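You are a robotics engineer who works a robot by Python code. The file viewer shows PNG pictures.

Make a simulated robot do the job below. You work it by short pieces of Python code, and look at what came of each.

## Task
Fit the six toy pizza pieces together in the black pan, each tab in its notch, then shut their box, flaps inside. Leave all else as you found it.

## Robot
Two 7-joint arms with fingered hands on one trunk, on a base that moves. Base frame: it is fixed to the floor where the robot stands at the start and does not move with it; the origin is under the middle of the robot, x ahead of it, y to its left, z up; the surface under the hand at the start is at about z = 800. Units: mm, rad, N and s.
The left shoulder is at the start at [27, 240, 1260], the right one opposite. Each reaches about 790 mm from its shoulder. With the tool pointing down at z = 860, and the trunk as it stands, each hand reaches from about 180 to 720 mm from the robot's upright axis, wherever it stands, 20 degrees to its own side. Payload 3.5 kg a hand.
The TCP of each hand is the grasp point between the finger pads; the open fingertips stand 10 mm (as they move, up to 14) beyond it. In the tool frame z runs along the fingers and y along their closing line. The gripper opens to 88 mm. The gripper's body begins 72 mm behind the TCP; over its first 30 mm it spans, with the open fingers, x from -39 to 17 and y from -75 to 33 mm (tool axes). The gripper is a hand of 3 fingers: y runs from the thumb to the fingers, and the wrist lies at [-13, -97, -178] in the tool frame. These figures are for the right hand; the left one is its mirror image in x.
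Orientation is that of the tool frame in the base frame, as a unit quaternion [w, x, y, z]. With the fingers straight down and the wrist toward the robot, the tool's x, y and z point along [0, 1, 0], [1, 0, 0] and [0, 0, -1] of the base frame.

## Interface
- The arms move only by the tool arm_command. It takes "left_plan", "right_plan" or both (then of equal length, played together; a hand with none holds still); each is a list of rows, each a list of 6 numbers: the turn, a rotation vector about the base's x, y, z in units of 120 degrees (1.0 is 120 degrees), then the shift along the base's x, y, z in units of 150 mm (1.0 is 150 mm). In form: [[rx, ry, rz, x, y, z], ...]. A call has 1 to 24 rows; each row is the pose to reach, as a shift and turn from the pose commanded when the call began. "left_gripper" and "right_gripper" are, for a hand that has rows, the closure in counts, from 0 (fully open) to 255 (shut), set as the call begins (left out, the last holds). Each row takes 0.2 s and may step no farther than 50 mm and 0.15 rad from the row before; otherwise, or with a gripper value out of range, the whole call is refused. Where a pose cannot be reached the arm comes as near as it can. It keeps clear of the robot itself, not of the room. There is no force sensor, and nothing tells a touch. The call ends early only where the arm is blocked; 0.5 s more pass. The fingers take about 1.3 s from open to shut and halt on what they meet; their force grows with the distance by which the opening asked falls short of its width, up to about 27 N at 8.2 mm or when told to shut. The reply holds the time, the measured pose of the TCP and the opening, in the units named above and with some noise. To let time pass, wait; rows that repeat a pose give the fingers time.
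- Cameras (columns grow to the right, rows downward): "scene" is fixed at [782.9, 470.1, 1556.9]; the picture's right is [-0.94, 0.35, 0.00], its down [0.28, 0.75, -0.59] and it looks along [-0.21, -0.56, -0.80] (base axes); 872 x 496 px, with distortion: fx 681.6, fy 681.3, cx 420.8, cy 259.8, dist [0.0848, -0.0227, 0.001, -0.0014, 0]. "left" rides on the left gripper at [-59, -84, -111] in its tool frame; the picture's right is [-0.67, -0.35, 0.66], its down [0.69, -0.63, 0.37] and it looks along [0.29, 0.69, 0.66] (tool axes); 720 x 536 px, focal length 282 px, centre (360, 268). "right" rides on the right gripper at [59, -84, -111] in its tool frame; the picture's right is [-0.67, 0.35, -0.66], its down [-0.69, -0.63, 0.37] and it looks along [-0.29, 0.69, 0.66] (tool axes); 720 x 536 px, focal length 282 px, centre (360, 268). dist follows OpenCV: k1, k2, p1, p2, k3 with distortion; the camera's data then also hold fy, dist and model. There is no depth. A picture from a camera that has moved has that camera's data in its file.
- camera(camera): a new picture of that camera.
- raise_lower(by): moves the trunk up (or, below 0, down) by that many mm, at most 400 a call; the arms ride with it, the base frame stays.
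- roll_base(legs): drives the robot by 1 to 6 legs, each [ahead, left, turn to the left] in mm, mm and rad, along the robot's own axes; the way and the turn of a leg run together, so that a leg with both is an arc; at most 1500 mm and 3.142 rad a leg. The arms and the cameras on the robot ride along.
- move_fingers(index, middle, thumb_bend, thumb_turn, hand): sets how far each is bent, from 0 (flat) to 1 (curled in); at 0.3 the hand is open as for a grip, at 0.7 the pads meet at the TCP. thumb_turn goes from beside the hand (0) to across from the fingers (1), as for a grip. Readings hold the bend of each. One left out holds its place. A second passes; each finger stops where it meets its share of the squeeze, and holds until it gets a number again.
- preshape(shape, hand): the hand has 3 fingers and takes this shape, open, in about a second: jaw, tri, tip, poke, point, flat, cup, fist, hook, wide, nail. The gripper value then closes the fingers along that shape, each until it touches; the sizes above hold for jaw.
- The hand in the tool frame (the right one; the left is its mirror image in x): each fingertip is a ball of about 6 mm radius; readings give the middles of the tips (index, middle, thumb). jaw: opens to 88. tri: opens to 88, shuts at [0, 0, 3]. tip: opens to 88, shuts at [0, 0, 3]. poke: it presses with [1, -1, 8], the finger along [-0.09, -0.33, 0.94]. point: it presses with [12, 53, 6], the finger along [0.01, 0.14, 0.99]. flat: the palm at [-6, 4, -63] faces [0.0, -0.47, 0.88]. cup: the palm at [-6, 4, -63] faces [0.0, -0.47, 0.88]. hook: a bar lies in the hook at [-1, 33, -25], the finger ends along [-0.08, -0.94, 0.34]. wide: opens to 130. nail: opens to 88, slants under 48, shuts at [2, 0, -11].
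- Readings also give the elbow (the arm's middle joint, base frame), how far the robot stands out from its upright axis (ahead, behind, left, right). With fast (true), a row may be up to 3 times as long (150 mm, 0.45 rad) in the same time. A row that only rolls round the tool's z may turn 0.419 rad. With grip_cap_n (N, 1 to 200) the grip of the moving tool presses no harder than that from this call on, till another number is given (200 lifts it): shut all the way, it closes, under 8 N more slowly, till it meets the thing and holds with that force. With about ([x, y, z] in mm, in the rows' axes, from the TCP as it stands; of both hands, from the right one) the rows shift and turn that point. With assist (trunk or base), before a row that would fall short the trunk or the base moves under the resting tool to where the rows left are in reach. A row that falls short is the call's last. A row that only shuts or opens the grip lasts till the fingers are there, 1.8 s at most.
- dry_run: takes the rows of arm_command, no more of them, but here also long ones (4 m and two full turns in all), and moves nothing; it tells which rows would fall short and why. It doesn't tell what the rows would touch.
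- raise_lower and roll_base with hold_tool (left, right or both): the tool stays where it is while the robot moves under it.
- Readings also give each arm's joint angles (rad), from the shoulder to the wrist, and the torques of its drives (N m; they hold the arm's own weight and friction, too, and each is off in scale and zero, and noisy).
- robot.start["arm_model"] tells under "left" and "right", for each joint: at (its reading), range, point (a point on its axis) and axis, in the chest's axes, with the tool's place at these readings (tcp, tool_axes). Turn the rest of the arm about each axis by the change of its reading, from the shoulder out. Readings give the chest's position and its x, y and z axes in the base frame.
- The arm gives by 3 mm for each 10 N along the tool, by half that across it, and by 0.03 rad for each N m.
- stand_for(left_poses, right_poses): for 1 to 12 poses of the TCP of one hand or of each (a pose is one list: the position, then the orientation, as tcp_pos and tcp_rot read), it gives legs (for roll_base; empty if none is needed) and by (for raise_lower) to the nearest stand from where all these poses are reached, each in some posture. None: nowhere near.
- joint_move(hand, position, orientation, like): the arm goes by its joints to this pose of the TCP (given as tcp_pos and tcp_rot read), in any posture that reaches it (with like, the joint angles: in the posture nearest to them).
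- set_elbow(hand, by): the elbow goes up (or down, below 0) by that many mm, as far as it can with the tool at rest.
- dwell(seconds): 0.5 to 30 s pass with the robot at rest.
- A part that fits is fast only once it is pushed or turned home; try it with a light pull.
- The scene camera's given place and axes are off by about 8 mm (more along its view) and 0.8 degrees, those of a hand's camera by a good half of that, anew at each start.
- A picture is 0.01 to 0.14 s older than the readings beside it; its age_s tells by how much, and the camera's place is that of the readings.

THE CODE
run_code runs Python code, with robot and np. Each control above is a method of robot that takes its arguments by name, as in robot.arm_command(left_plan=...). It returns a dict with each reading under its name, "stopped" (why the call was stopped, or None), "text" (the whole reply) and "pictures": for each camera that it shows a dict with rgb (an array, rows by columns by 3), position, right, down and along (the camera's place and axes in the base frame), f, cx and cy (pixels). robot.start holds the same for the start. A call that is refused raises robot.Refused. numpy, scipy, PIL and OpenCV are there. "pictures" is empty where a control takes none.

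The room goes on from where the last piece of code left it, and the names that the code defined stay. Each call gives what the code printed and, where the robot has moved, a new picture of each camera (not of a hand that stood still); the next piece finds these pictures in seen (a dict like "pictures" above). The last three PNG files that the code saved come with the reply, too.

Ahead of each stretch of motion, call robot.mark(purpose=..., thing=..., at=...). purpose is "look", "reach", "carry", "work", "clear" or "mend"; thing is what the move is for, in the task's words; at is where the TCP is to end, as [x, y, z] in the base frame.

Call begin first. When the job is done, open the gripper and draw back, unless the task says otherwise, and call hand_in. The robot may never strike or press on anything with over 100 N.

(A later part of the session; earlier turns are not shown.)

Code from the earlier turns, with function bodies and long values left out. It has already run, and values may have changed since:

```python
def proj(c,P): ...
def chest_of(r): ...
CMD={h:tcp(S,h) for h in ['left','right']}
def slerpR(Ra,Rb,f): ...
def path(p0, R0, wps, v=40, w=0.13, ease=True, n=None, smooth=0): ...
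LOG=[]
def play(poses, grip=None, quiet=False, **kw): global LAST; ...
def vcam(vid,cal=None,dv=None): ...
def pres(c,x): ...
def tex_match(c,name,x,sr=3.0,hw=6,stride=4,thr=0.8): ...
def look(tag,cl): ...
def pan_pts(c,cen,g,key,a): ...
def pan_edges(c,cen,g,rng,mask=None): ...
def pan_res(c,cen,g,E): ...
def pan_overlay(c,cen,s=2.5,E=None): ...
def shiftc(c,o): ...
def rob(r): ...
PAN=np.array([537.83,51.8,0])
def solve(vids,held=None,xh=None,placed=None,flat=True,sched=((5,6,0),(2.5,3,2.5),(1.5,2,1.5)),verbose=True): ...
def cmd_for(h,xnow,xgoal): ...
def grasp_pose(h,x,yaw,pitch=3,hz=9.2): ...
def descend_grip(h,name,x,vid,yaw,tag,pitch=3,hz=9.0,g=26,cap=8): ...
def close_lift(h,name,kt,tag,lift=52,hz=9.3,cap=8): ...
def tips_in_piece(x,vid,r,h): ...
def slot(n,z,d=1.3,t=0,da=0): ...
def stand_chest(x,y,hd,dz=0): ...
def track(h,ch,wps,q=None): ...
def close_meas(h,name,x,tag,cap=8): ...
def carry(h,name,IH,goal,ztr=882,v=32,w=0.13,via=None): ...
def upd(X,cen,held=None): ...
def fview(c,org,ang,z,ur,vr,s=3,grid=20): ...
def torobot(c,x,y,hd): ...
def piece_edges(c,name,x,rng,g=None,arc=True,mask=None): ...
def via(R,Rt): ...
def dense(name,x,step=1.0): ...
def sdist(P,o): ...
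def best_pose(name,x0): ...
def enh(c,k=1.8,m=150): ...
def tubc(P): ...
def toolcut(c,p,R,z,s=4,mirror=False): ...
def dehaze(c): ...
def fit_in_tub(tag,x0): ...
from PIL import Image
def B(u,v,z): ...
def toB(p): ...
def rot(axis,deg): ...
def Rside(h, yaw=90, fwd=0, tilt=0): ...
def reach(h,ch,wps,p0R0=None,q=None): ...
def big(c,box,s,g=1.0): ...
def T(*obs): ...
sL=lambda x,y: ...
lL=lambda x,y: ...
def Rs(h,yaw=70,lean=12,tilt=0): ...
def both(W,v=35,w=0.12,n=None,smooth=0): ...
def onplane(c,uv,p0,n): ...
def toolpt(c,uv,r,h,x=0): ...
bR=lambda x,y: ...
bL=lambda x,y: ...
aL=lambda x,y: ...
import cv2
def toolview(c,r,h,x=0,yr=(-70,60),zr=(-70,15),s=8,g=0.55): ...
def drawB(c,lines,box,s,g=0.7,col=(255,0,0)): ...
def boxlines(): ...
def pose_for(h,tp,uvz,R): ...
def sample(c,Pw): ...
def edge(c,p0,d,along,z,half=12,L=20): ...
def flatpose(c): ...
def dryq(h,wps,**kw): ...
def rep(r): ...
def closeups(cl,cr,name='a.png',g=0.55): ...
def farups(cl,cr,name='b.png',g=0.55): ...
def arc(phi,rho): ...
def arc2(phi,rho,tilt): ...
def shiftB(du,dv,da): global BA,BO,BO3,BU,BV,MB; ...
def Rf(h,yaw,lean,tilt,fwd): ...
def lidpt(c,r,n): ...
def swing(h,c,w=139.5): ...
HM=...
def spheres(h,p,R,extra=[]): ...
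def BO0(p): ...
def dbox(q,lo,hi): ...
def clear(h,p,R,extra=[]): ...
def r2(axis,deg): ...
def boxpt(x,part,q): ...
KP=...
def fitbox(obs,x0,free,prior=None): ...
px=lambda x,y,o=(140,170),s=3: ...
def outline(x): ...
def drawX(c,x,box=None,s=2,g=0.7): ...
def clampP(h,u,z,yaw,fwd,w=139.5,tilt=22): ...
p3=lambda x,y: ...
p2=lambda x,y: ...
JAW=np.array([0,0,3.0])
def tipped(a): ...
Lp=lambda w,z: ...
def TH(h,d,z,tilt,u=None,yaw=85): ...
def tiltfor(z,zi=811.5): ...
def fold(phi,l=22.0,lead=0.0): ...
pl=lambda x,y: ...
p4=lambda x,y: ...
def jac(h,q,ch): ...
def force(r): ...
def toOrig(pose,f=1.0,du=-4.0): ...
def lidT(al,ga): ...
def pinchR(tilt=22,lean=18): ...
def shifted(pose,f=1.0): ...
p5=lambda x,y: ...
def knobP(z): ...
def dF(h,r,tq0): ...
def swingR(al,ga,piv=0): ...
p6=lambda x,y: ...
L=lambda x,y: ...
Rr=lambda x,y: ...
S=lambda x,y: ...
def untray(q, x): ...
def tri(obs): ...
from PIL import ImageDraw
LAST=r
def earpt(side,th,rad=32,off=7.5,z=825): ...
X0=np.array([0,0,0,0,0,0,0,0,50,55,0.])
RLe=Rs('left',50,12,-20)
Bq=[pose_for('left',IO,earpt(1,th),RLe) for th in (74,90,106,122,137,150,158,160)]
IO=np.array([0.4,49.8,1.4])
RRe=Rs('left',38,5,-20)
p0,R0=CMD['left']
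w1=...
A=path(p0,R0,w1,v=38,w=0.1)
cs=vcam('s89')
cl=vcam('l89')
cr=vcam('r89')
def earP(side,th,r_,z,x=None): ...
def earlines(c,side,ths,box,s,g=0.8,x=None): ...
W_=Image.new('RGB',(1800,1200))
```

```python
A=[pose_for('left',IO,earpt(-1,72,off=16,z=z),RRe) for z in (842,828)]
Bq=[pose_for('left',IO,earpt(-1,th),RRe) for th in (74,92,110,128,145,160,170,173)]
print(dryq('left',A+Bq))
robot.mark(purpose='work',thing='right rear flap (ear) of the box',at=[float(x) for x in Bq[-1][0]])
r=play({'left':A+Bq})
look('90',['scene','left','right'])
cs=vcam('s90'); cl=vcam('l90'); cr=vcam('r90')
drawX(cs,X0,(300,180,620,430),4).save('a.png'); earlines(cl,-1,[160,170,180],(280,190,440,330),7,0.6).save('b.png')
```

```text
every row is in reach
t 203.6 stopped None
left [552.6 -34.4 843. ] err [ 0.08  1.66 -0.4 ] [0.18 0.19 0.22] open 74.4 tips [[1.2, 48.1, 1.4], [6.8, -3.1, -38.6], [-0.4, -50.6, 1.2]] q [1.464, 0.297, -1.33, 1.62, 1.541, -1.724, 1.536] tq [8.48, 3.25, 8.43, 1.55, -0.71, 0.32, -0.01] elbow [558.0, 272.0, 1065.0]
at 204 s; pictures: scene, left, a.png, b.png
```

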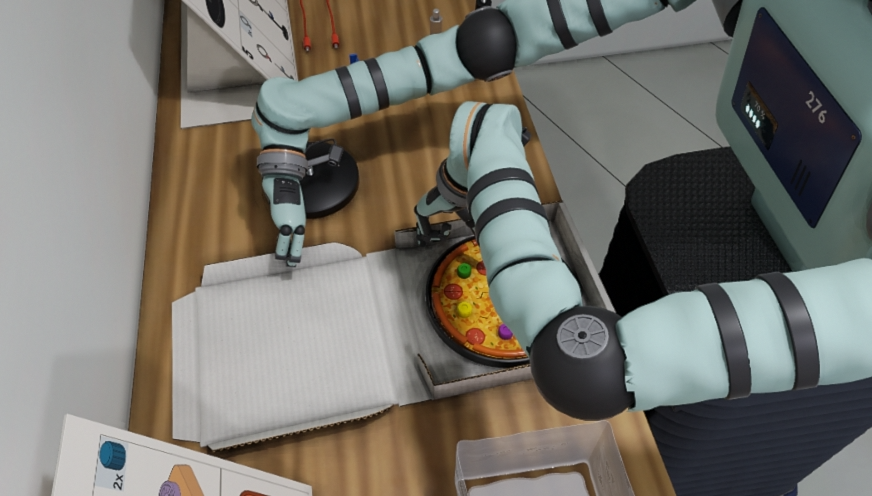

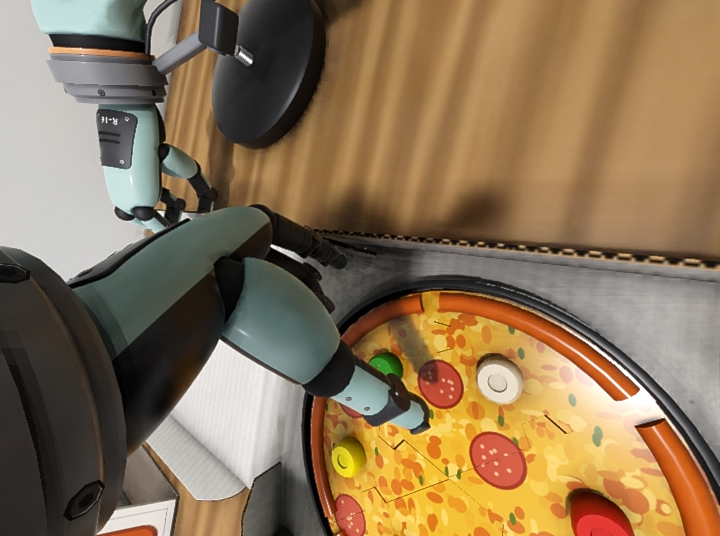

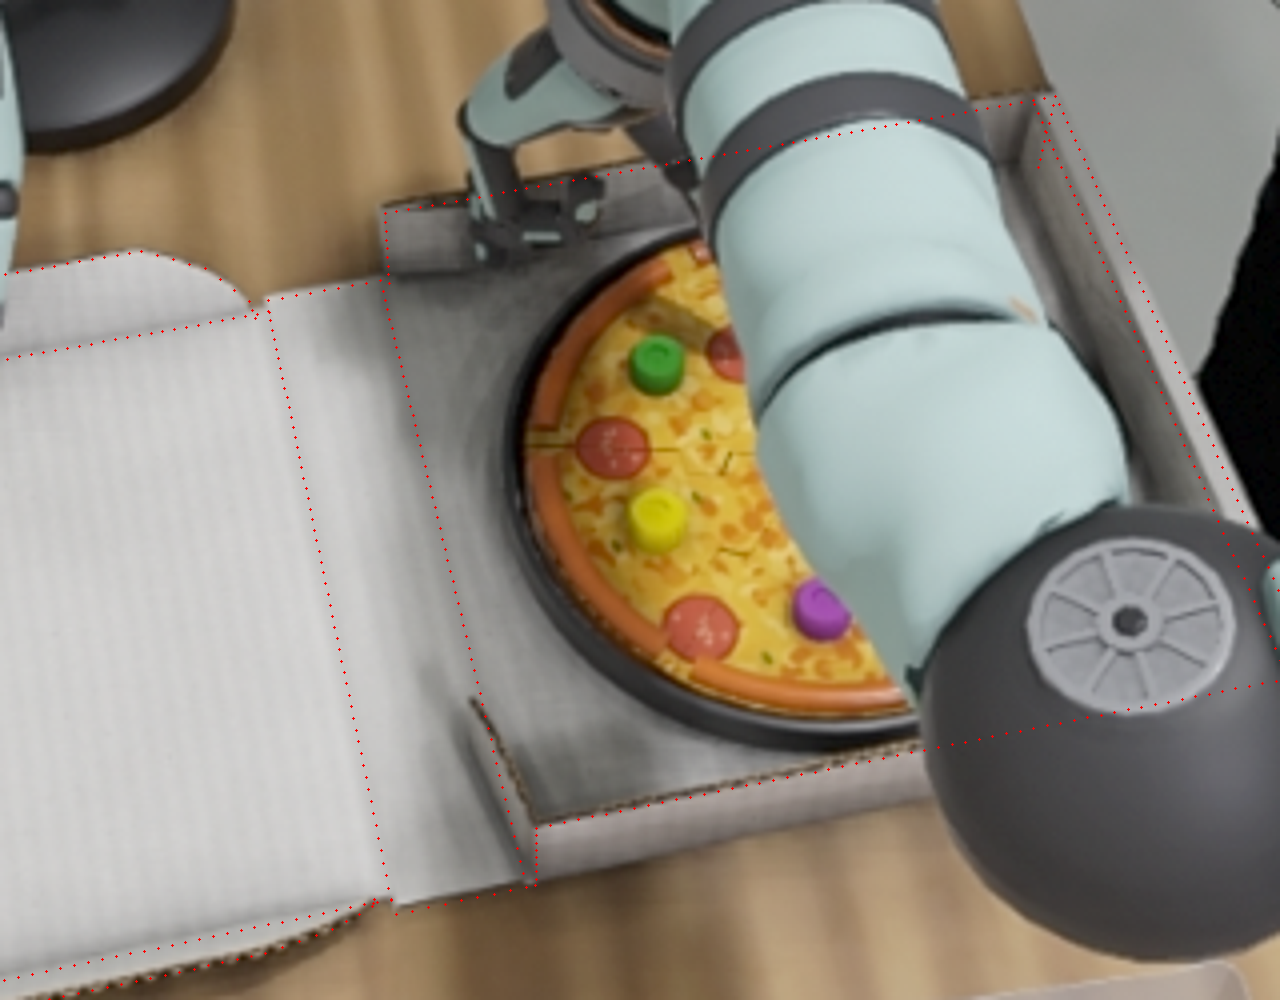

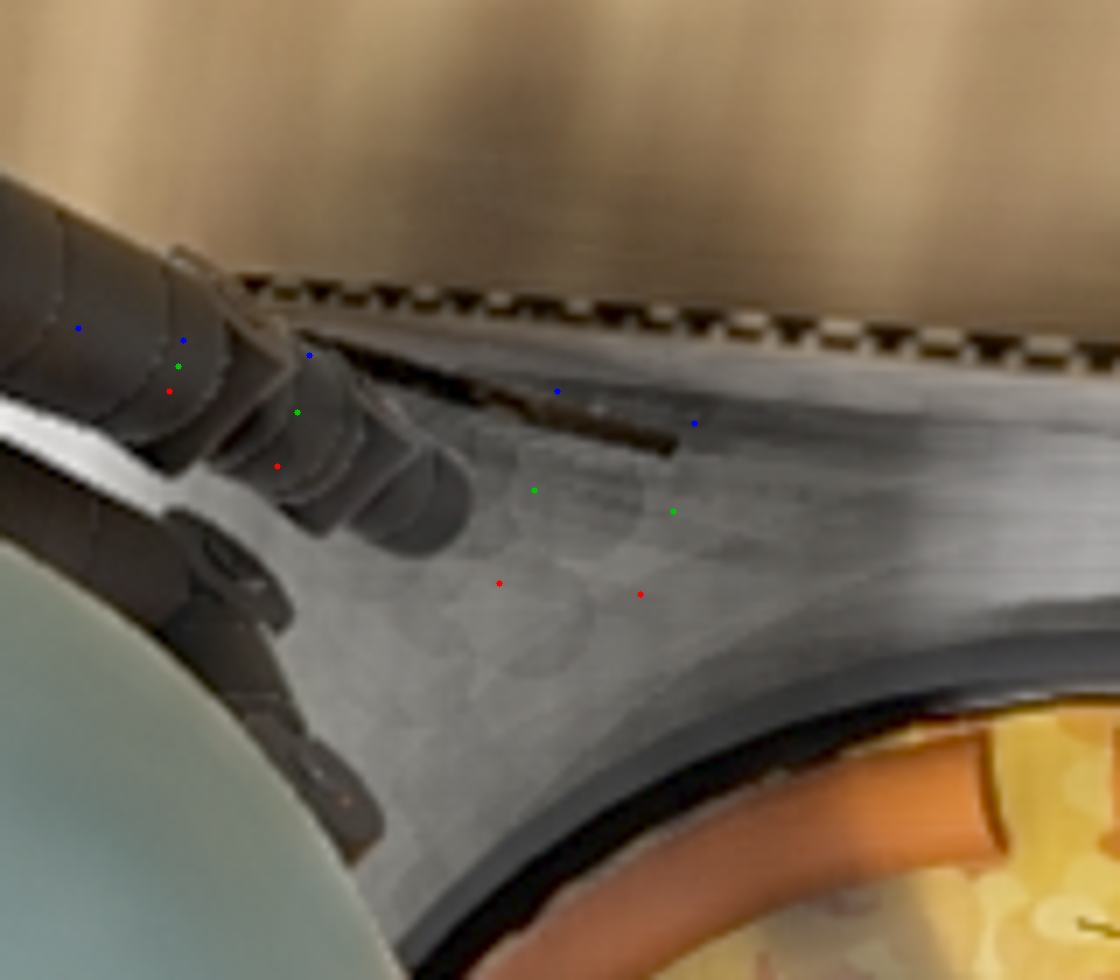

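```python
p0,R0=CMD['left']
w1=[pose_for('left',IO,(-25,-90,856),RRe),pose_for('left',IO,(-4,0,868),slerpR(RLe,RRe,0.5)),pose_for('left',IO,earpt(1,80,off=15,z=856),RLe)]
A=path(p0,R0,w1,v=38,w=0.1)
print(len(A),dryq('left',A))
robot.mark(purpose='reach',thing='left rear flap (ear) of the box',at=[float(x) for x in A[-1][0]])
r=play({'left':A})
look('91',['scene','left','right'])
cs=vcam('s91'); cl=vcam('l91'); cr=vcam('r91')
W_=Image.new('RGB',(1800,700))
W_.paste(earlines(vcam('s89'),-1,[71.5,80,90],(375,222,425,292),10),(0,0))
W_.paste(earlines(cs,-1,[71.5,80,90],(375,222,425,292),10),(500,0))
W_.paste(earlines(cr,-1,[71.5,80,90],(170,0,300,80),6,0.6),(1000,0))
W_.save('a.png')
```

```text
7 every row is in reach
t 207.8 stopped None
left [636.3 150.  873.5] err [ 0.39  0.53 -0.52] [0.11 0.31 0.28] open 75.6 tips [[0.3, 49.4, 2.2], [6.8, -3.1, -38.6], [-0.4, -50.6, 1.2]] q [1.323, 0.88, -1.208, 1.981, 1.55, -1.658, 1.044] tq [8.5, 5.82, 7.57, 0.99, -0.26, -0.09, 0.01] elbow [557.1, 442.6, 1090.4]
at 208 s; pictures: scene, left, a.png
```

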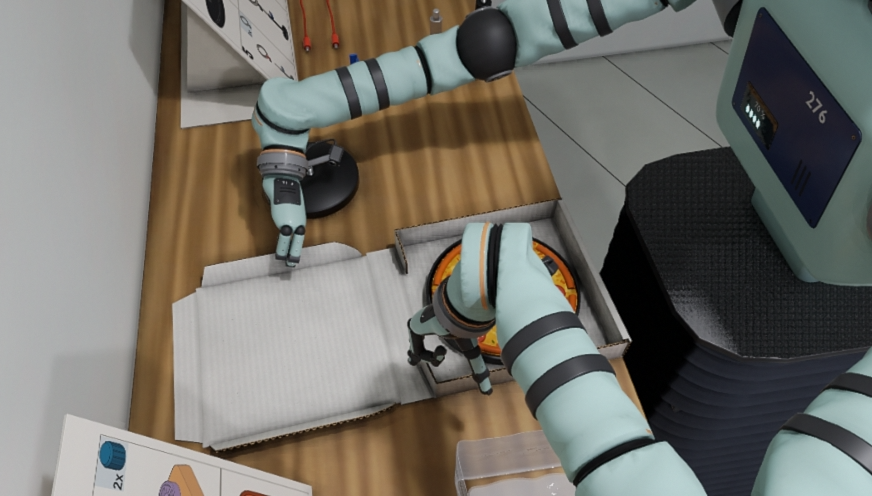

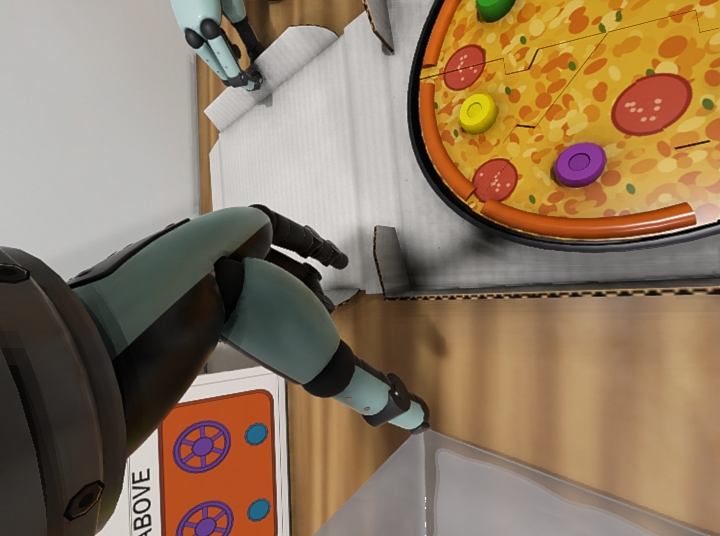

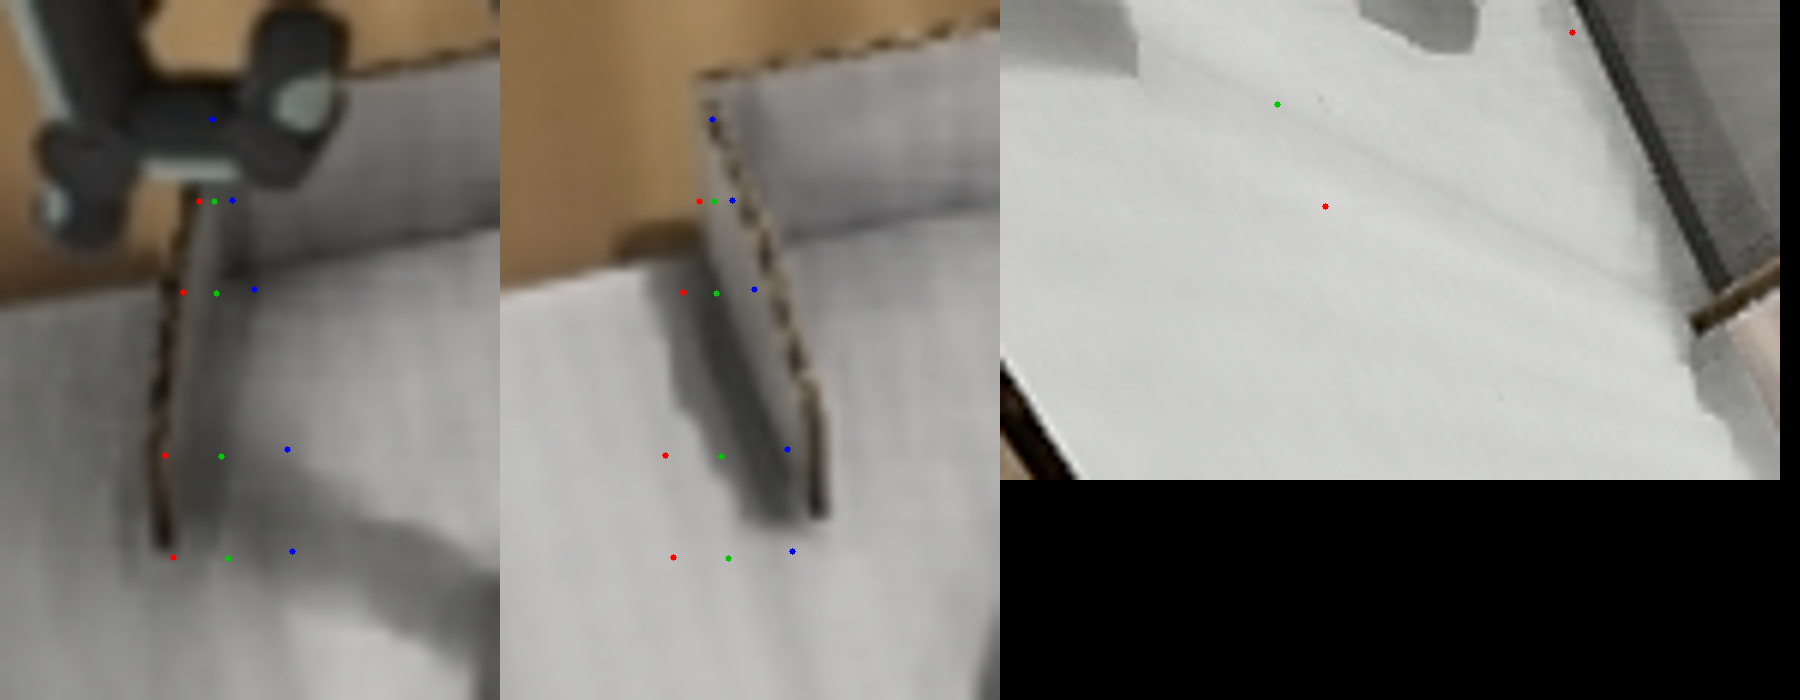

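```python
W_=Image.new('RGB',(1800,1100))
def crop(c,ctr,w=22,s=9,g=0.85):
    x,y=int(round(ctr[0])),int(round(ctr[1])); im=np.array(big(c,(x-w,y-w,x+w,y+w),s,g)); 
    q=((np.array(ctr)-np.array([x-w,y-w])+0.5)*s-0.5); cv2.circle(im,(int(round(q[0])),int(round(q[1]))),3,(255,0,0),-1)
    return Image.fromarray(im),(x-w,y-w)
def kpgrid(items,x,w=18,s=10,name='a.png',cols=5,g=0.85):
    n=len(items); W_=Image.new('RGB',(cols*2*w*s,((n+cols-1)//cols)*2*w*s)); info=[]
    for i,(c,k) in enumerate(items):
        uv=np.asarray(proj(c,boxpt(x,*KP[k]))).ravel(); im,o=crop(c,uv,w,s,g); ImageDraw.Draw(im).text((3,3),k,fill=(255,0,0))
        org=((i%cols)*2*w*s,(i//cols)*2*w*s); W_.paste(im,org); info.append((c,k,o,org,s))
    W_.save(name); return info
def kpobs(info,pts):
    return [(c,k,(o[0]+(p[0]-org[0]+.5)/s-.5,o[1]+(p[1]-org[1]+.5)/s-.5)) for (c,k,o,org,s),p in zip(info,pts) if p is not None]
info=kpgrid([(cs,k) for k in ('fR','fL','wR','wL','trR','trL','tfR','tfL','sfR')]+[(cl,'trL')],X0)
```

```text
at 208 s; pictures: a.png
```

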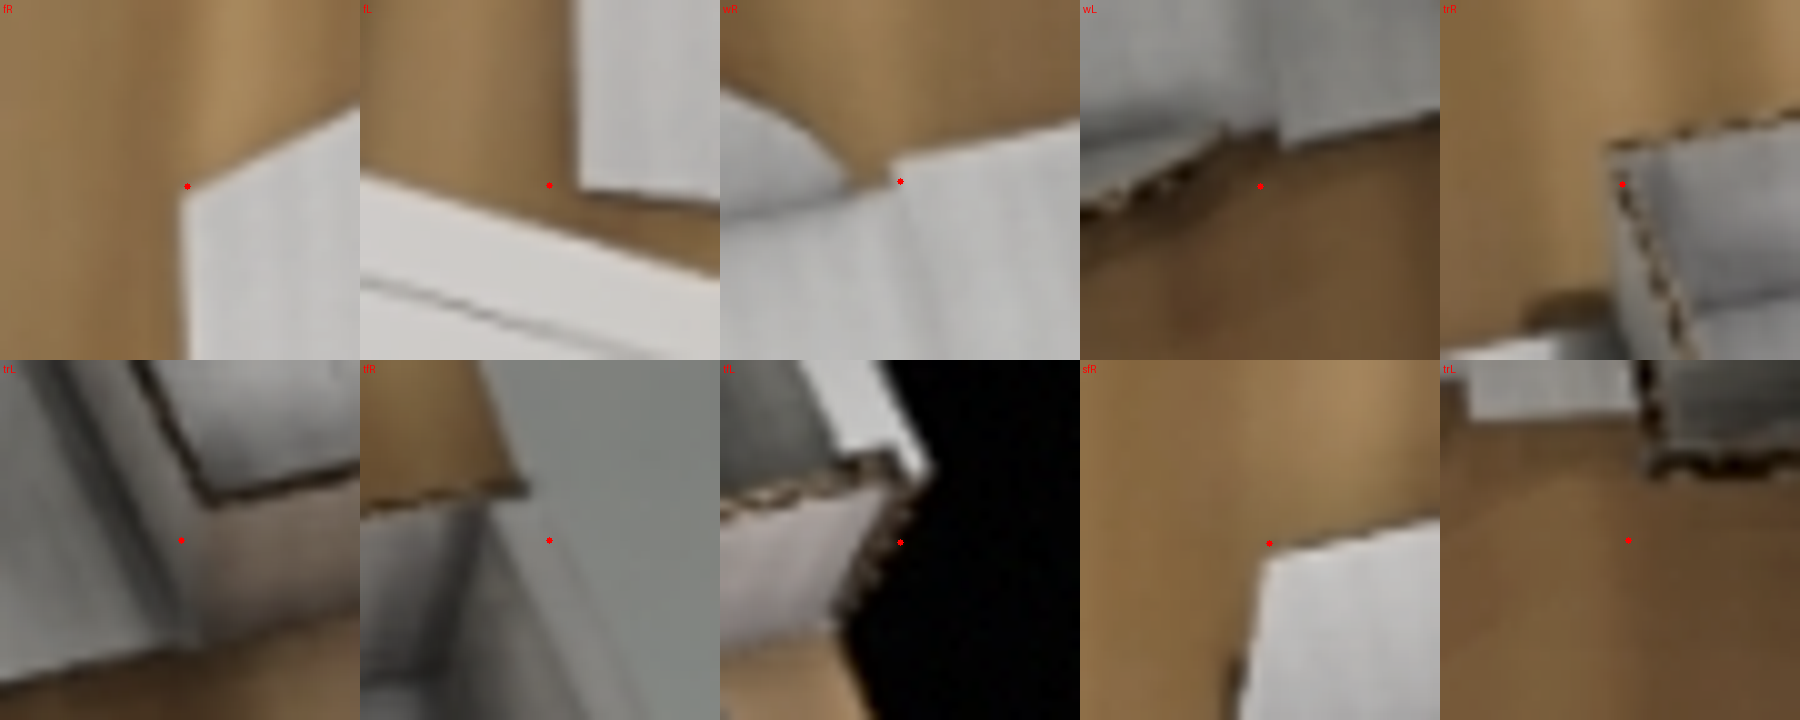

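```python
obs=kpobs(info,[(181,200),(579,188),(889,161),(1284,147),(1611,150),(207,500),(527,488),(893,462),(1265,560),(1655,465)])
Xn,e=fitbox(obs,X0,[0,1,3]); print(e.round(1))
# the same on the picture before the push, as a check of bias
print(Xn)
```

```text
{'du': -1.3, 'dv': -4.8, 'dz': 0.0, 'yaw': 1.2, 'tilt': 0.0, 'roll': 0.0, 'alpha': 0.0, 'gamma': 0.0, 'phiL': 50.0, 'phiR': 55.0, 'phiF': 0.0} rms 0.58
[ 0.1 -0.4 -0.   0.2 -0.1 -0.  -0.   0.2 -0.3  0.8 -0.4 -0.4 -0.8  0.2  0.4  0.5 -0.6 -1.3  1.5  0. ]
[-1.29 -4.78  0.    1.17  0.    0.    0.    0.   50.   55.    0.  ]
at 208 s; pictures: none, as the robot has not moved
```

```python
shiftB(-1.3,-4.5,1.17)
RLe=Rs('left',50,12,-20)
A=[pose_for('left',IO,earpt(1,80,off=15,z=z),RLe) for z in (842,828)]
Bq=[pose_for('left',IO,earpt(1,th),RLe) for th in (82,100,118,135,151,165,173,176)]
print(dryq('left',A+Bq))
robot.mark(purpose='work',thing='left rear flap (ear) of the box',at=[float(x) for x in Bq[-1][0]])
r=play({'left':A+Bq})
look('92',['scene','left','right'])
cs=vcam('s92'); cl=vcam('l92'); cr=vcam('r92')
drawX(cs,X0,(300,180,640,430),4).save('a.png'); earlines(cl,1,[160,170,180],(280,200,440,320),7,0.6).save('b.png')
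```

```text
every row is in reach
t 212.6 stopped None
left [582.9 170.1 840.9] err [ 0.33 -0.6  -2.12] [-0.01 -0.29  0.07] open 74.6 tips [[-2.1, 48.1, 1.9], [6.8, -3.1, -38.6], [-0.4, -50.6, 1.2]] q [1.218, 0.922, -1.253, 2.182, 1.421, -1.698, 1.223] tq [7.17, 6.66, 6.65, 1.47, -0.06, -0.21, -0.03] elbow [543.4, 467.8, 1070.9]
at 213 s; pictures: scene, left, a.png, b.png
```

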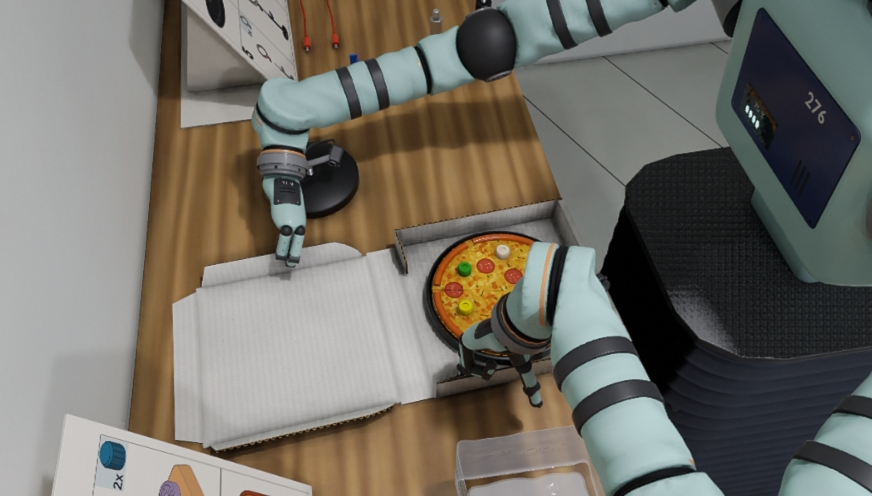

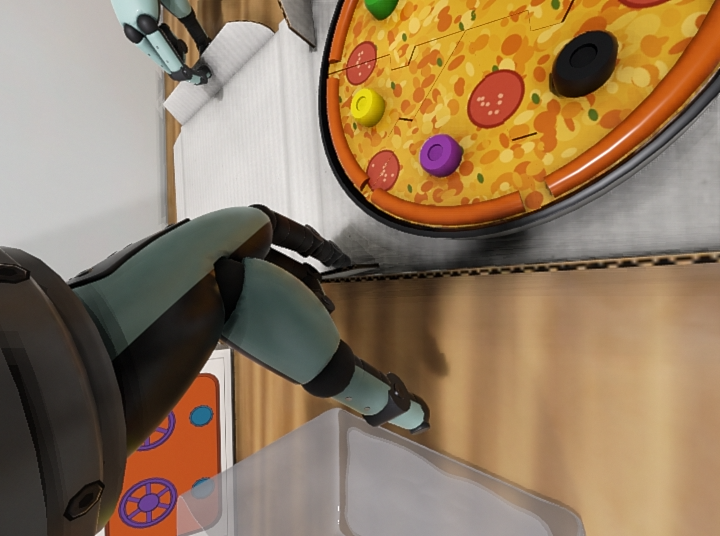

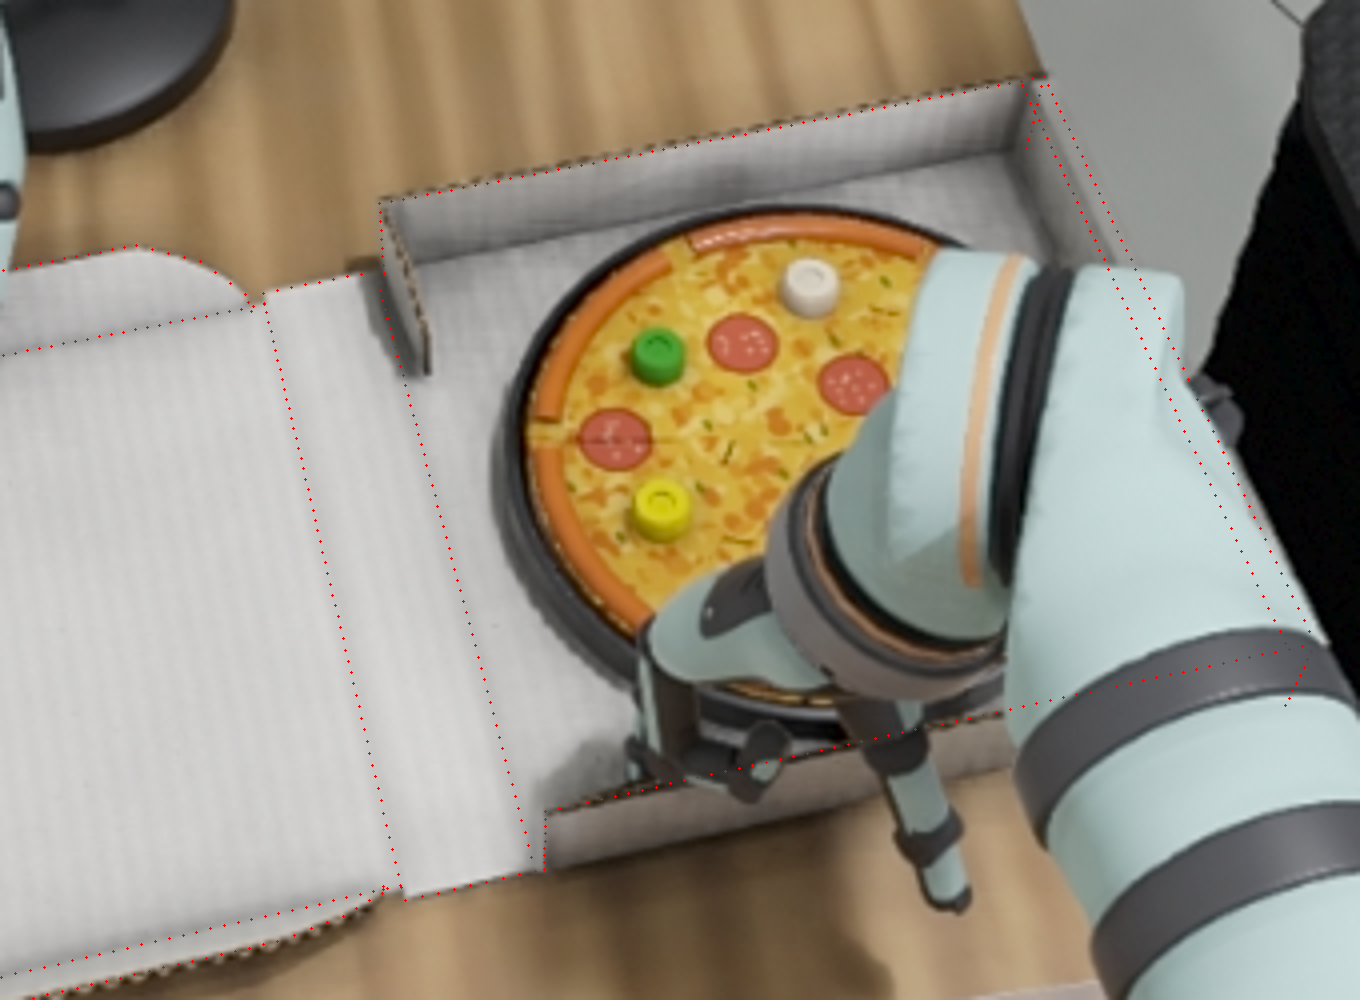

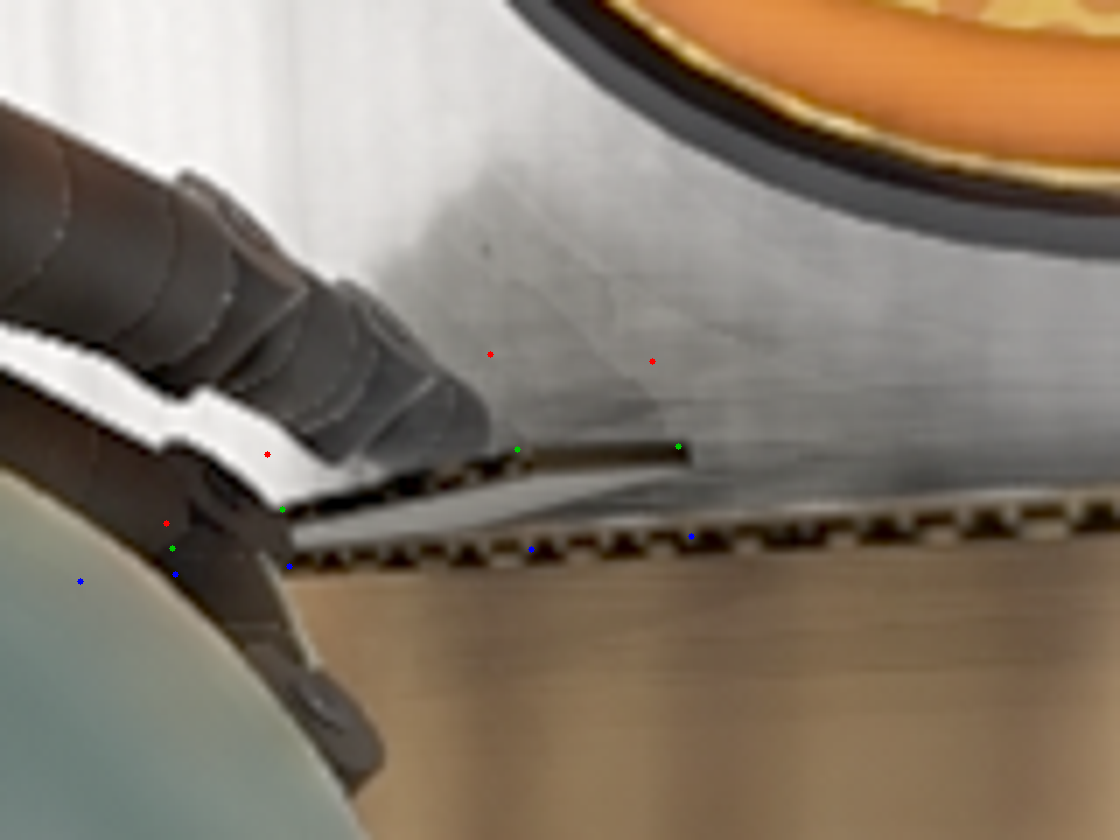

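```python
W_=Image.new('RGB',(1800,900))
for i,k in enumerate(['l91','l92','l89']):
    c=vcam(k); uv=np.asarray(proj(c,B(-116,0,820))).ravel(); im,o=crop(c,uv,30,10,0.9); W_.paste(im,(600*i,0)); print(k,o)
im,o=crop(cs,np.asarray(proj(cs,B(-116,0,820))).ravel(),15,10,0.9); W_.paste(im,(0,600)); print(o)
W_.save('a.png')
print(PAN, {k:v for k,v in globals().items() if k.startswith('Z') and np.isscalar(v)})
```

```text
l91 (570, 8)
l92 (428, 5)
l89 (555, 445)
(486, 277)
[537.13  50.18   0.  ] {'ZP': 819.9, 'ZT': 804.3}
at 213 s; pictures: a.png
```

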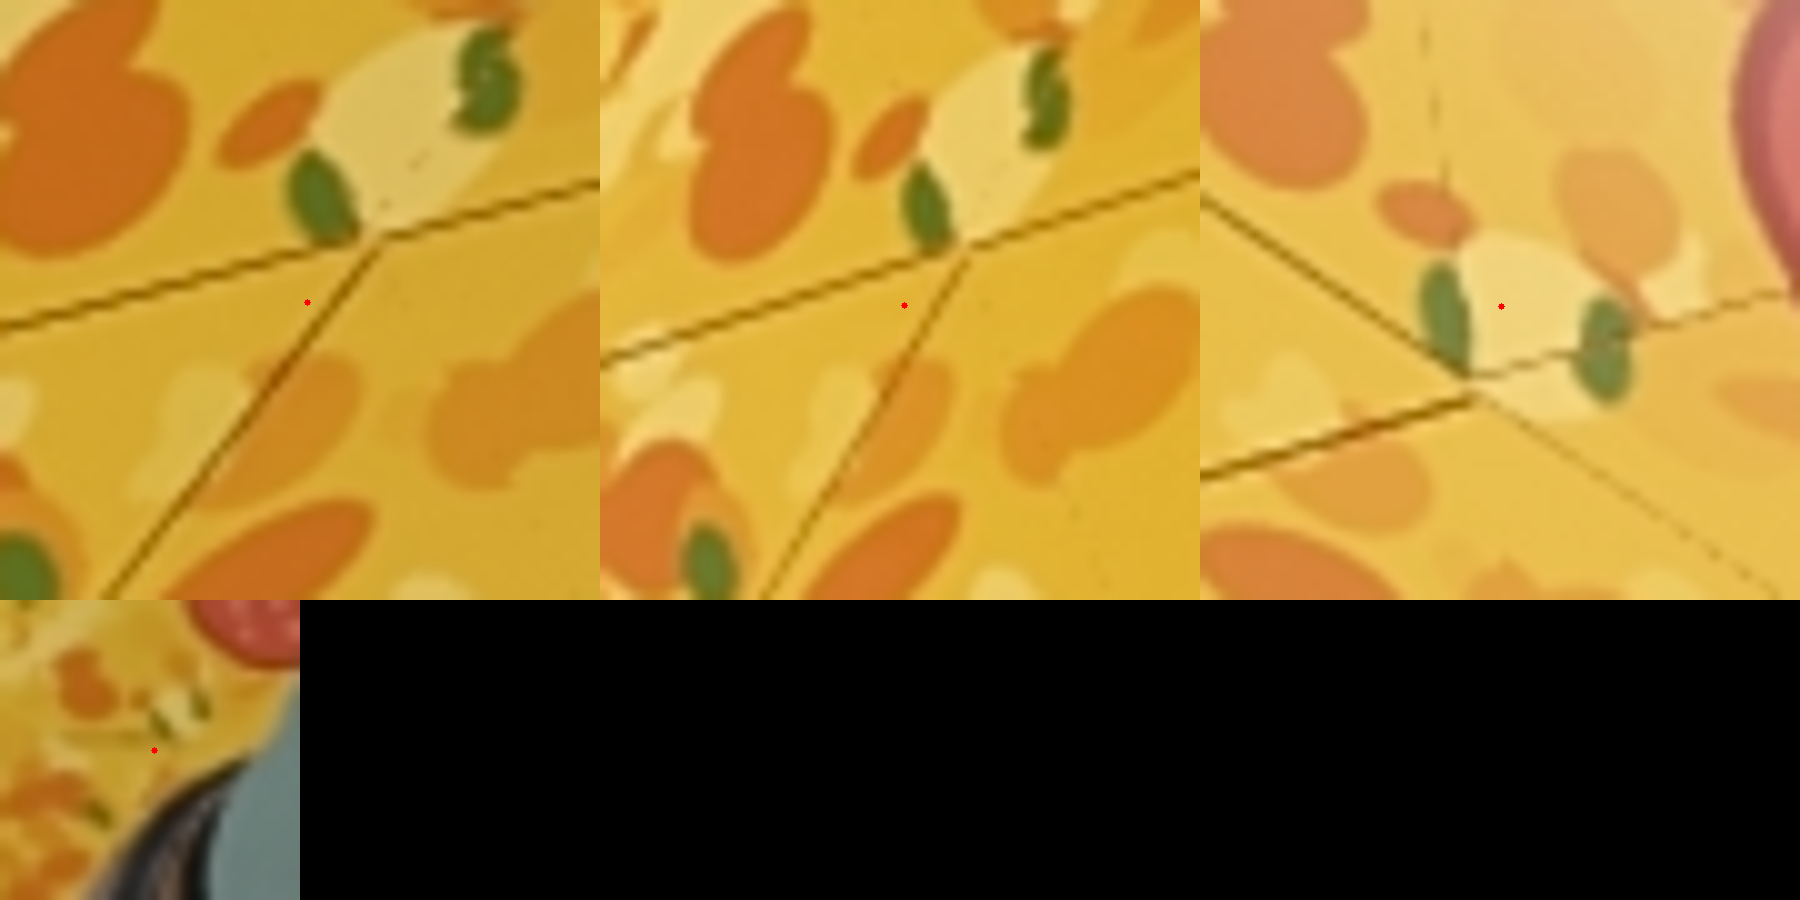

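```python
def cloud(x,parts='DLRFWT',st=8):
    P={}
    def grid(a,b,c,d): return [(u,v) for u in np.linspace(a,b,max(2,int(abs(b-a)/st)+1)) for v in np.linspace(c,d,max(2,int(abs(d-c)/st)+1))]
    def tf(part,pts):
        pts=np.array(pts,float); o=boxpt(x,part,(0,0,0)); M=np.array([boxpt(x,part,e)-o for e in np.eye(3)]); return o+pts@M
    if 'D' in parts: P['D']=tf('D',[(u,v,0) for u,v in grid(43,271,-110,110)])
    if 'F' in parts: P['F']=tf('F',[(u,v,0) for u,v in grid(271,302,-100,100)])
    for s_,k in ((1,'L'),(-1,'R')):
        if k in parts: P[k]=tf(k,[(u,s_*v,0) for u,v in grid(60,260,111,141.5)])
    if 'W' in parts: P['W']=tf('W',[(u,v,0) for u,v in grid(3,43,-115,115)])
    if 'T' in parts: P['T']=tf('T',[(u,s_*116,z) for u,z in grid(-238,0,0,39) for s_ in (1,-1)]+[(u,v,z) for v,z in grid(-115,115,0,39) for u in (-238,-228)])
    return P
BODY=HM[2:10]
JAWS=[((5,6,3),6),((-9,6,3),6),((0,-7,3),6),((7,17,-8),7.5),((-9,17,-8),7.5),((8,29,-25),9),((-10,29,-25),9),((0,-17,-12),8),((0,-27,-27),9),((0,25,-48),11)]
NAILS=[((3,2,-11),6),((2,-9,-11),6),((5,18,-8),8),((0,-22,-8),8),((7,30,-27),9),((0,-32,-28),9),((-8,4,-27),9),((-8,30,-35),9)]
def sph(h,p,R,dig,el=None):
    m=np.array([-1,1,1]) if h=='left' else np.ones(3)
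    out=[(p+R@(np.array(c)*m),rad) for c,rad in dig+BODY]
    if el is not None:
        w=p+R@(np.array((-13,-97,-178))*m); out+=[(w+(el-w)*t,47) for t in np.linspace(0.1,1,10)]
    return out
def dcl(S_,P): return {k:int(round(min(np.linalg.norm(v-c,axis=1).min()-rad for c,rad in S_))) for k,v in P.items()}
def dss(S1,S2): return int(round(min(np.linalg.norm(a-b)-ra-rb for a,ra in S1 for b,rb in S2)))
def denv(S_):
    out={}
    for c,rad in S_:
        q=BO0(c); d={'tub':dbox(q,(-180,208,801),(-23,317,913))-rad,'table':dbox(q,(-263,-900,760),(330,900,801))-rad,'wall':328-q[0]-rad}
        s=np.clip((q[0]-126)*0.493+(q[2]-801)*0.87,0,302); cp=np.array([126+s*0.493,np.clip(q[1],190,500),801+s*0.87]); d['card']=np.linalg.norm(q-cp)-rad
        rho=np.hypot(q[0]-91,q[1]+262); d['lamp']=min(np.hypot(max(rho-80,0),max(q[2]-825,0)),np.hypot(max(rho-6,0),max(q[2]-848,0)))-rad
        d['posts']=min(dbox(q,(a-12,b-12,801),(a+12,b+12,925)) for a,b in ((-208,-495),(-130,-475)))-rad
        for k in d: out[k]=min(out.get(k,1e9),d[k])
    return {k:int(round(v)) for k,v in out.items() if v<90}
ch=chest_of(LAST)
ch0=chest_of([r_ for r_ in LOG if abs(r_['trunk travel left (down, up)'][0]+334)<30][-1]); print(ch[0],ch0[0],ch0[1].round(2))
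states=[(0,0,0),(16,11,9),(33,21,19),(52,27,24),(70,31,28),(86,34,30)]
for piv in (1.0,1.5):
  wps=[swingR(a,g,p*piv) for a,g,p in states]
  for name,c_ in (('low',ch),('up',ch0)):
    tr=track('right',c_,wps,LAST['right_joint angles'])
    for (a,g,p),w,(e,q,el) in zip(states,wps,tr):
        if a<30: continue
        x=[0,0,0,0,0,0,a,g,50,58,0]; S_=sph('right',*w,NAILS,el)
        print(piv,name,a,g,e,q,toB(el).round(),denv(S_),dcl(S_[len(NAILS):],cloud(x,'DRT')))
```

```text
[ 177.9  122.1 1135.7] [ 146.8  130.3 1259.8] [[ 0.98  0.19  0.04]
 [-0.19  0.98 -0.01]
 [-0.04  0.    1.  ]]
1.0 low 33 21 0.001 [ 0.67  0.63 -0.28  1.63  1.9  -1.14 -1.55] [-266. -362.  931.] {'table': 83, 'lamp': 68, 'posts': 59} {'D': 63, 'R': 34, 'T': 106}
1.0 low 52 27 0.0 [ 0.42  0.59 -0.17  1.95  1.77 -1.01 -1.83] [-334. -363.  893.] {'table': 63, 'lamp': 82, 'posts': 81} {'D': 63, 'R': 34, 'T': 103}
1.0 low 70 31 0.0 [ 0.17  0.47 -0.09  2.11  1.79 -0.95 -2.29] [-407. -338.  861.] {'table': 60} {'D': 62, 'R': 33, 'T': 82}
1.0 low 86 34 0.0 [-0.02  0.31 -0.04  2.12  2.01 -1.02 -2.87] [-469. -292.  843.] {'table': 34} {'D': 61, 'R': 32, 'T': 49}
1.0 up 33 21 0.0 [ 0.59  0.44 -0.36  1.14  2.05 -1.1  -2.09] [-288. -312. 1040.] {'lamp': 68} {'D': 63, 'R': 34, 'T': 106}
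1.0 up 52 27 0.0 [ 0.31  0.43 -0.26  1.51  1.98 -0.99 -2.4 ] [-366. -319. 1000.] {'table': 86, 'lamp': 82} {'D': 63, 'R': 34, 'T': 103}
1.0 up 70 31 0.0 [ 0.08  0.32 -0.15  1.64  2.05 -1.03 -2.84] [-434. -291.  973.] {'table': 65} {'D': 62, 'R': 33, 'T': 82}
1.0 up 86 34 0.0 [ 0.09 -0.34  0.57  1.6   2.   -1.95 -2.97] [-429. -116.  972.] {'table': 34} {'D': 61, 'R': 32, 'T': 49}
1.5 low 33 21 0.0 [ 0.77  0.67 -0.35  1.57  1.96 -1.25 -1.39] [-245. -366.  954.] {'lamp': 85, 'posts': 54} {'D': 62, 'R': 33, 'T': 114}
1.5 low 52 27 0.001 [ 0.53  0.69 -0.24  1.94  1.76 -1.11 -1.52] [-306. -385.  923.] {'table': 80, 'posts': 55} {'D': 60, 'R': 31, 'T': 113}
1.5 low 70 31 0.0 [ 0.27  0.63 -0.17  2.17  1.6  -0.99 -1.8 ] [-378. -377.  888.] {'table': 79} {'D': 58, 'R': 29, 'T': 96}
1.5 low 86 34 0.0 [ 0.02  0.51 -0.14  2.25  1.64 -0.86 -2.34] [-455. -346.  864.] {'table': 57} {'D': 57, 'R': 27, 'T': 63}
1.5 up 33 21 0.0 [ 0.67  0.46 -0.42  1.09  2.04 -1.2  -1.88] [-267. -314. 1058.] {'lamp': 85} {'D': 62, 'R': 33, 'T': 114}
1.5 up 52 27 0.0 [ 0.39  0.52 -0.35  1.54  1.86 -1.01 -2.05] [-344. -340. 1020.] {} {'D': 60, 'R': 31, 'T': 113}
1.5 up 70 31 0.0 [ 0.14  0.47 -0.27  1.75  1.8  -0.91 -2.39] [-419. -330.  991.] {} {'D': 58, 'R': 29, 'T': 96}
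1.5 up 86 34 0.0 [-0.06  0.32 -0.18  1.77  1.95 -0.94 -2.94] [-482. -291.  971.] {'table': 57} {'D': 57, 'R': 27, 'T': 63}
at 213 s; pictures: none, as the robot has not moved
```

```python
xe=[0,0,0,0,0,0,88,33,50,58,0]; Pe=cloud(xe)
wR=swingR(88,33,42); eR=track('right',ch,[swingR(a,g,p*1.4) for a,g,p in states]+[wR],LAST['right_joint angles'])[-1]
SR=sph('right',*wR,NAILS,eR[2])
for loc in [(-118,0),(-118,12),(-120,22)]:
  for yaw,lean,tilt in [(55,12,0),(55,15,12),(40,8,12),(70,18,8),(70,22,15)]:
    R_=Rs('left',yaw,lean,tilt); w=pose_for('left',JAW,(loc[0],loc[1],826),R_)
    e,q,el=track('left',ch,[w],LAST['left_joint angles'])[-1]; S_=sph('left',*w,JAWS,el)
    print(loc,yaw,lean,tilt,e,q,toB(el).round(),denv(S_),dcl(S_,Pe),'hands',dss(S_,SR))
```

```text
(-118, 0) 55 12 0 0.0 [ 1.12  0.58 -1.33  2.22  0.93 -1.69  1.39] [-132.  343.  996.] {'tub': 37, 'table': 18} {'D': 31, 'F': 33, 'L': 6, 'R': 96, 'W': 96, 'T': 60} hands 51
(-118, 0) 55 15 12 0.0 [ 0.98  0.63 -1.36  2.29  0.56 -1.54  1.31] [-158.  371.  970.] {'tub': 17, 'table': 18} {'D': 68, 'F': 69, 'L': 41, 'R': 110, 'W': 102, 'T': 37} hands 64
(-118, 0) 40 8 12 0.0 [ 0.99  0.57 -1.36  2.28  0.62 -1.77  1.67] [-157.  354.  963.] {'tub': 10, 'table': 18} {'D': 61, 'F': 73, 'L': 45, 'R': 109, 'W': 96, 'T': 46} hands 64
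(-118, 0) 70 18 8 0.0 [ 1.    0.68 -1.32  2.28  0.66 -1.34  0.96] [-154.  383.  983.] {'tub': 28, 'table': 18} {'D': 49, 'F': 50, 'L': 24, 'R': 110, 'W': 107, 'T': 39} hands 63
(-118, 0) 70 22 15 0.0 [ 0.93  0.72 -1.34  2.3   0.42 -1.21  0.92] [-170.  400.  973.] {'tub': 25, 'table': 17} {'D': 66, 'F': 70, 'L': 44, 'R': 115, 'W': 108, 'T': 21} hands 73
(-118, 12) 55 12 0 0.0 [ 1.1   0.62 -1.33  2.25  0.92 -1.67  1.37] [-136.  356.  996.] {'tub': 37, 'table': 18} {'D': 34, 'F': 35, 'L': 10, 'R': 107, 'W': 96, 'T': 60} hands 62
(-118, 12) 55 15 12 0.0 [ 0.96  0.67 -1.35  2.32  0.54 -1.52  1.29] [-163.  385.  971.] {'tub': 23, 'table': 18} {'D': 67, 'F': 71, 'L': 45, 'R': 120, 'W': 102, 'T': 37} hands 74
(-118, 12) 40 8 12 0.0 [ 0.97  0.61 -1.35  2.31  0.61 -1.75  1.65] [-160.  368.  964.] {'tub': 14, 'table': 18} {'D': 61, 'F': 75, 'L': 47, 'R': 119, 'W': 95, 'T': 46} hands 76
(-118, 12) 70 18 8 0.0 [ 0.99  0.72 -1.31  2.3   0.65 -1.32  0.94] [-160.  395.  985.] {'tub': 31, 'table': 18} {'D': 50, 'F': 51, 'L': 25, 'R': 120, 'W': 107, 'T': 39} hands 74
(-118, 12) 70 22 15 0.0 [ 0.91  0.77 -1.33  2.33  0.41 -1.19  0.9 ] [-176.  412.  975.] {'tub': 30, 'table': 17} {'D': 66, 'F': 72, 'L': 45, 'R': 125, 'W': 108, 'T': 21} hands 83
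(-120, 22) 55 12 0 0.0 [ 1.08  0.65 -1.32  2.28  0.91 -1.67  1.37] [-139.  366.  997.] {'tub': 38, 'table': 18} {'D': 38, 'F': 38, 'L': 13, 'R': 116, 'W': 97, 'T': 60} hands 72
(-120, 22) 55 15 12 0.0 [ 0.94  0.71 -1.34  2.35  0.53 -1.51  1.28] [-168.  395.  972.] {'tub': 26, 'table': 18} {'D': 69, 'F': 74, 'L': 48, 'R': 129, 'W': 104, 'T': 37} hands 84
(-120, 22) 40 8 12 0.0 [ 0.95  0.65 -1.35  2.34  0.6  -1.74  1.64] [-165.  378.  964.] {'tub': 18, 'table': 18} {'D': 63, 'F': 78, 'L': 51, 'R': 128, 'W': 97, 'T': 46} hands 86
(-120, 22) 70 18 8 0.0 [ 0.97  0.76 -1.3   2.33  0.65 -1.31  0.93] [-164.  406.  986.] {'tub': 35, 'table': 18} {'D': 52, 'F': 54, 'L': 29, 'R': 130, 'W': 109, 'T': 39} hands 84
(-120, 22) 70 22 15 0.0 [ 0.89  0.8  -1.32  2.35  0.4  -1.17  0.89] [-182.  422.  977.] {'tub': 34, 'table': 17} {'D': 68, 'F': 77, 'L': 47, 'R': 134, 'W': 110, 'T': 21} hands 92
at 213 s; pictures: none, as the robot has not moved
```

```python
RH=Rs('left',65,17,6)
holdP=lambda z:pose_for('left',JAW,(-120,18,z),RH)
p0,R0=CMD['left']
A=path(p0,R0,[pose_for('left',IO,(-27,94,846),RLe),pose_for('left',IO,(-34,78,864),slerpR(RLe,RH,0.25))],n=3)
Bq=path(A[-1][0],A[-1][1],[holdP(858),holdP(838)],v=30,w=0.1,n=7)+[holdP(830)]
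print(dryq('left',A+Bq))
robot.mark(purpose='reach',thing='pizza in the box (to hold the tray down)',at=[float(x) for x in holdP(821)[0]])
r=play({'left':A})
r=robot.preshape(shape='jaw',hand='left'); LAST=r
r=play({'left':Bq},grip={'left':255},grip_cap_n=20)
tq0=np.array(r['left_joint torques'])
r=play({'left':[holdP(825),holdP(821)]})
print(dF('left',r,tq0))
look('93',['scene','left','right'])
cs=vcam('s93'); cl=vcam('l93'); cr=vcam('r93')
drawX(cs,X0,(160,180,640,460),3.5).save('a.png'); big(cr,(120,0,520,460),2.5,0.6).save('b.png')
```

```text
every row is in reach
t 216.0 stopped None
left [579.7 148.  876.8] err [0.51 0.13 0.11] [ 0.28 -0.1   0.05] open 78.0 tips [[-0.1, 45.6, 2.8], [6.8, -3.1, -38.6], [-0.4, -50.6, 1.2]] q [1.248, 0.927, -1.201, 2.257, 1.393, -1.669, 1.192] tq [7.41, 5.84, 7.09, 1.31, -0.28, 0.0, -0.01] elbow [546.6, 465.8, 1076.7]
t 219.0 stopped None
left [512.   59.4 832.4] err [ 0.33  0.97 -0.61] [-0.07 -0.03 -0.15] open 32.1 tips [[-5.0, 22.9, 4.1], [8.4, 20.2, 3.4], [0.4, -22.9, 3.4]] q [1.011, 0.7, -1.314, 2.327, 0.714, -1.48, 1.093] tq [5.68, 4.62, 5.53, 2.71, -0.62, 0.0, 0.06] elbow [526.7, 431.1, 989.0]
t 219.9 stopped None
left [510.7  59.4 828.3] err [-0.97  0.97  4.29] [ 0.06 -0.12 -0.13] open 8.2 tips [[-5.3, 12.8, 3.4], [9.3, 7.2, 3.5], [3.8, -15.8, 3.5]] q [1.004, 0.695, -1.318, 2.32, 0.702, -1.475, 1.087] tq [3.34, 6.04, 0.92, -0.24, 1.04, 0.02, 0.07] elbow [522.7, 431.5, 987.6]
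[  0.8   0.  -12.5]
at 220 s; pictures: scene, left, a.png, b.png
```

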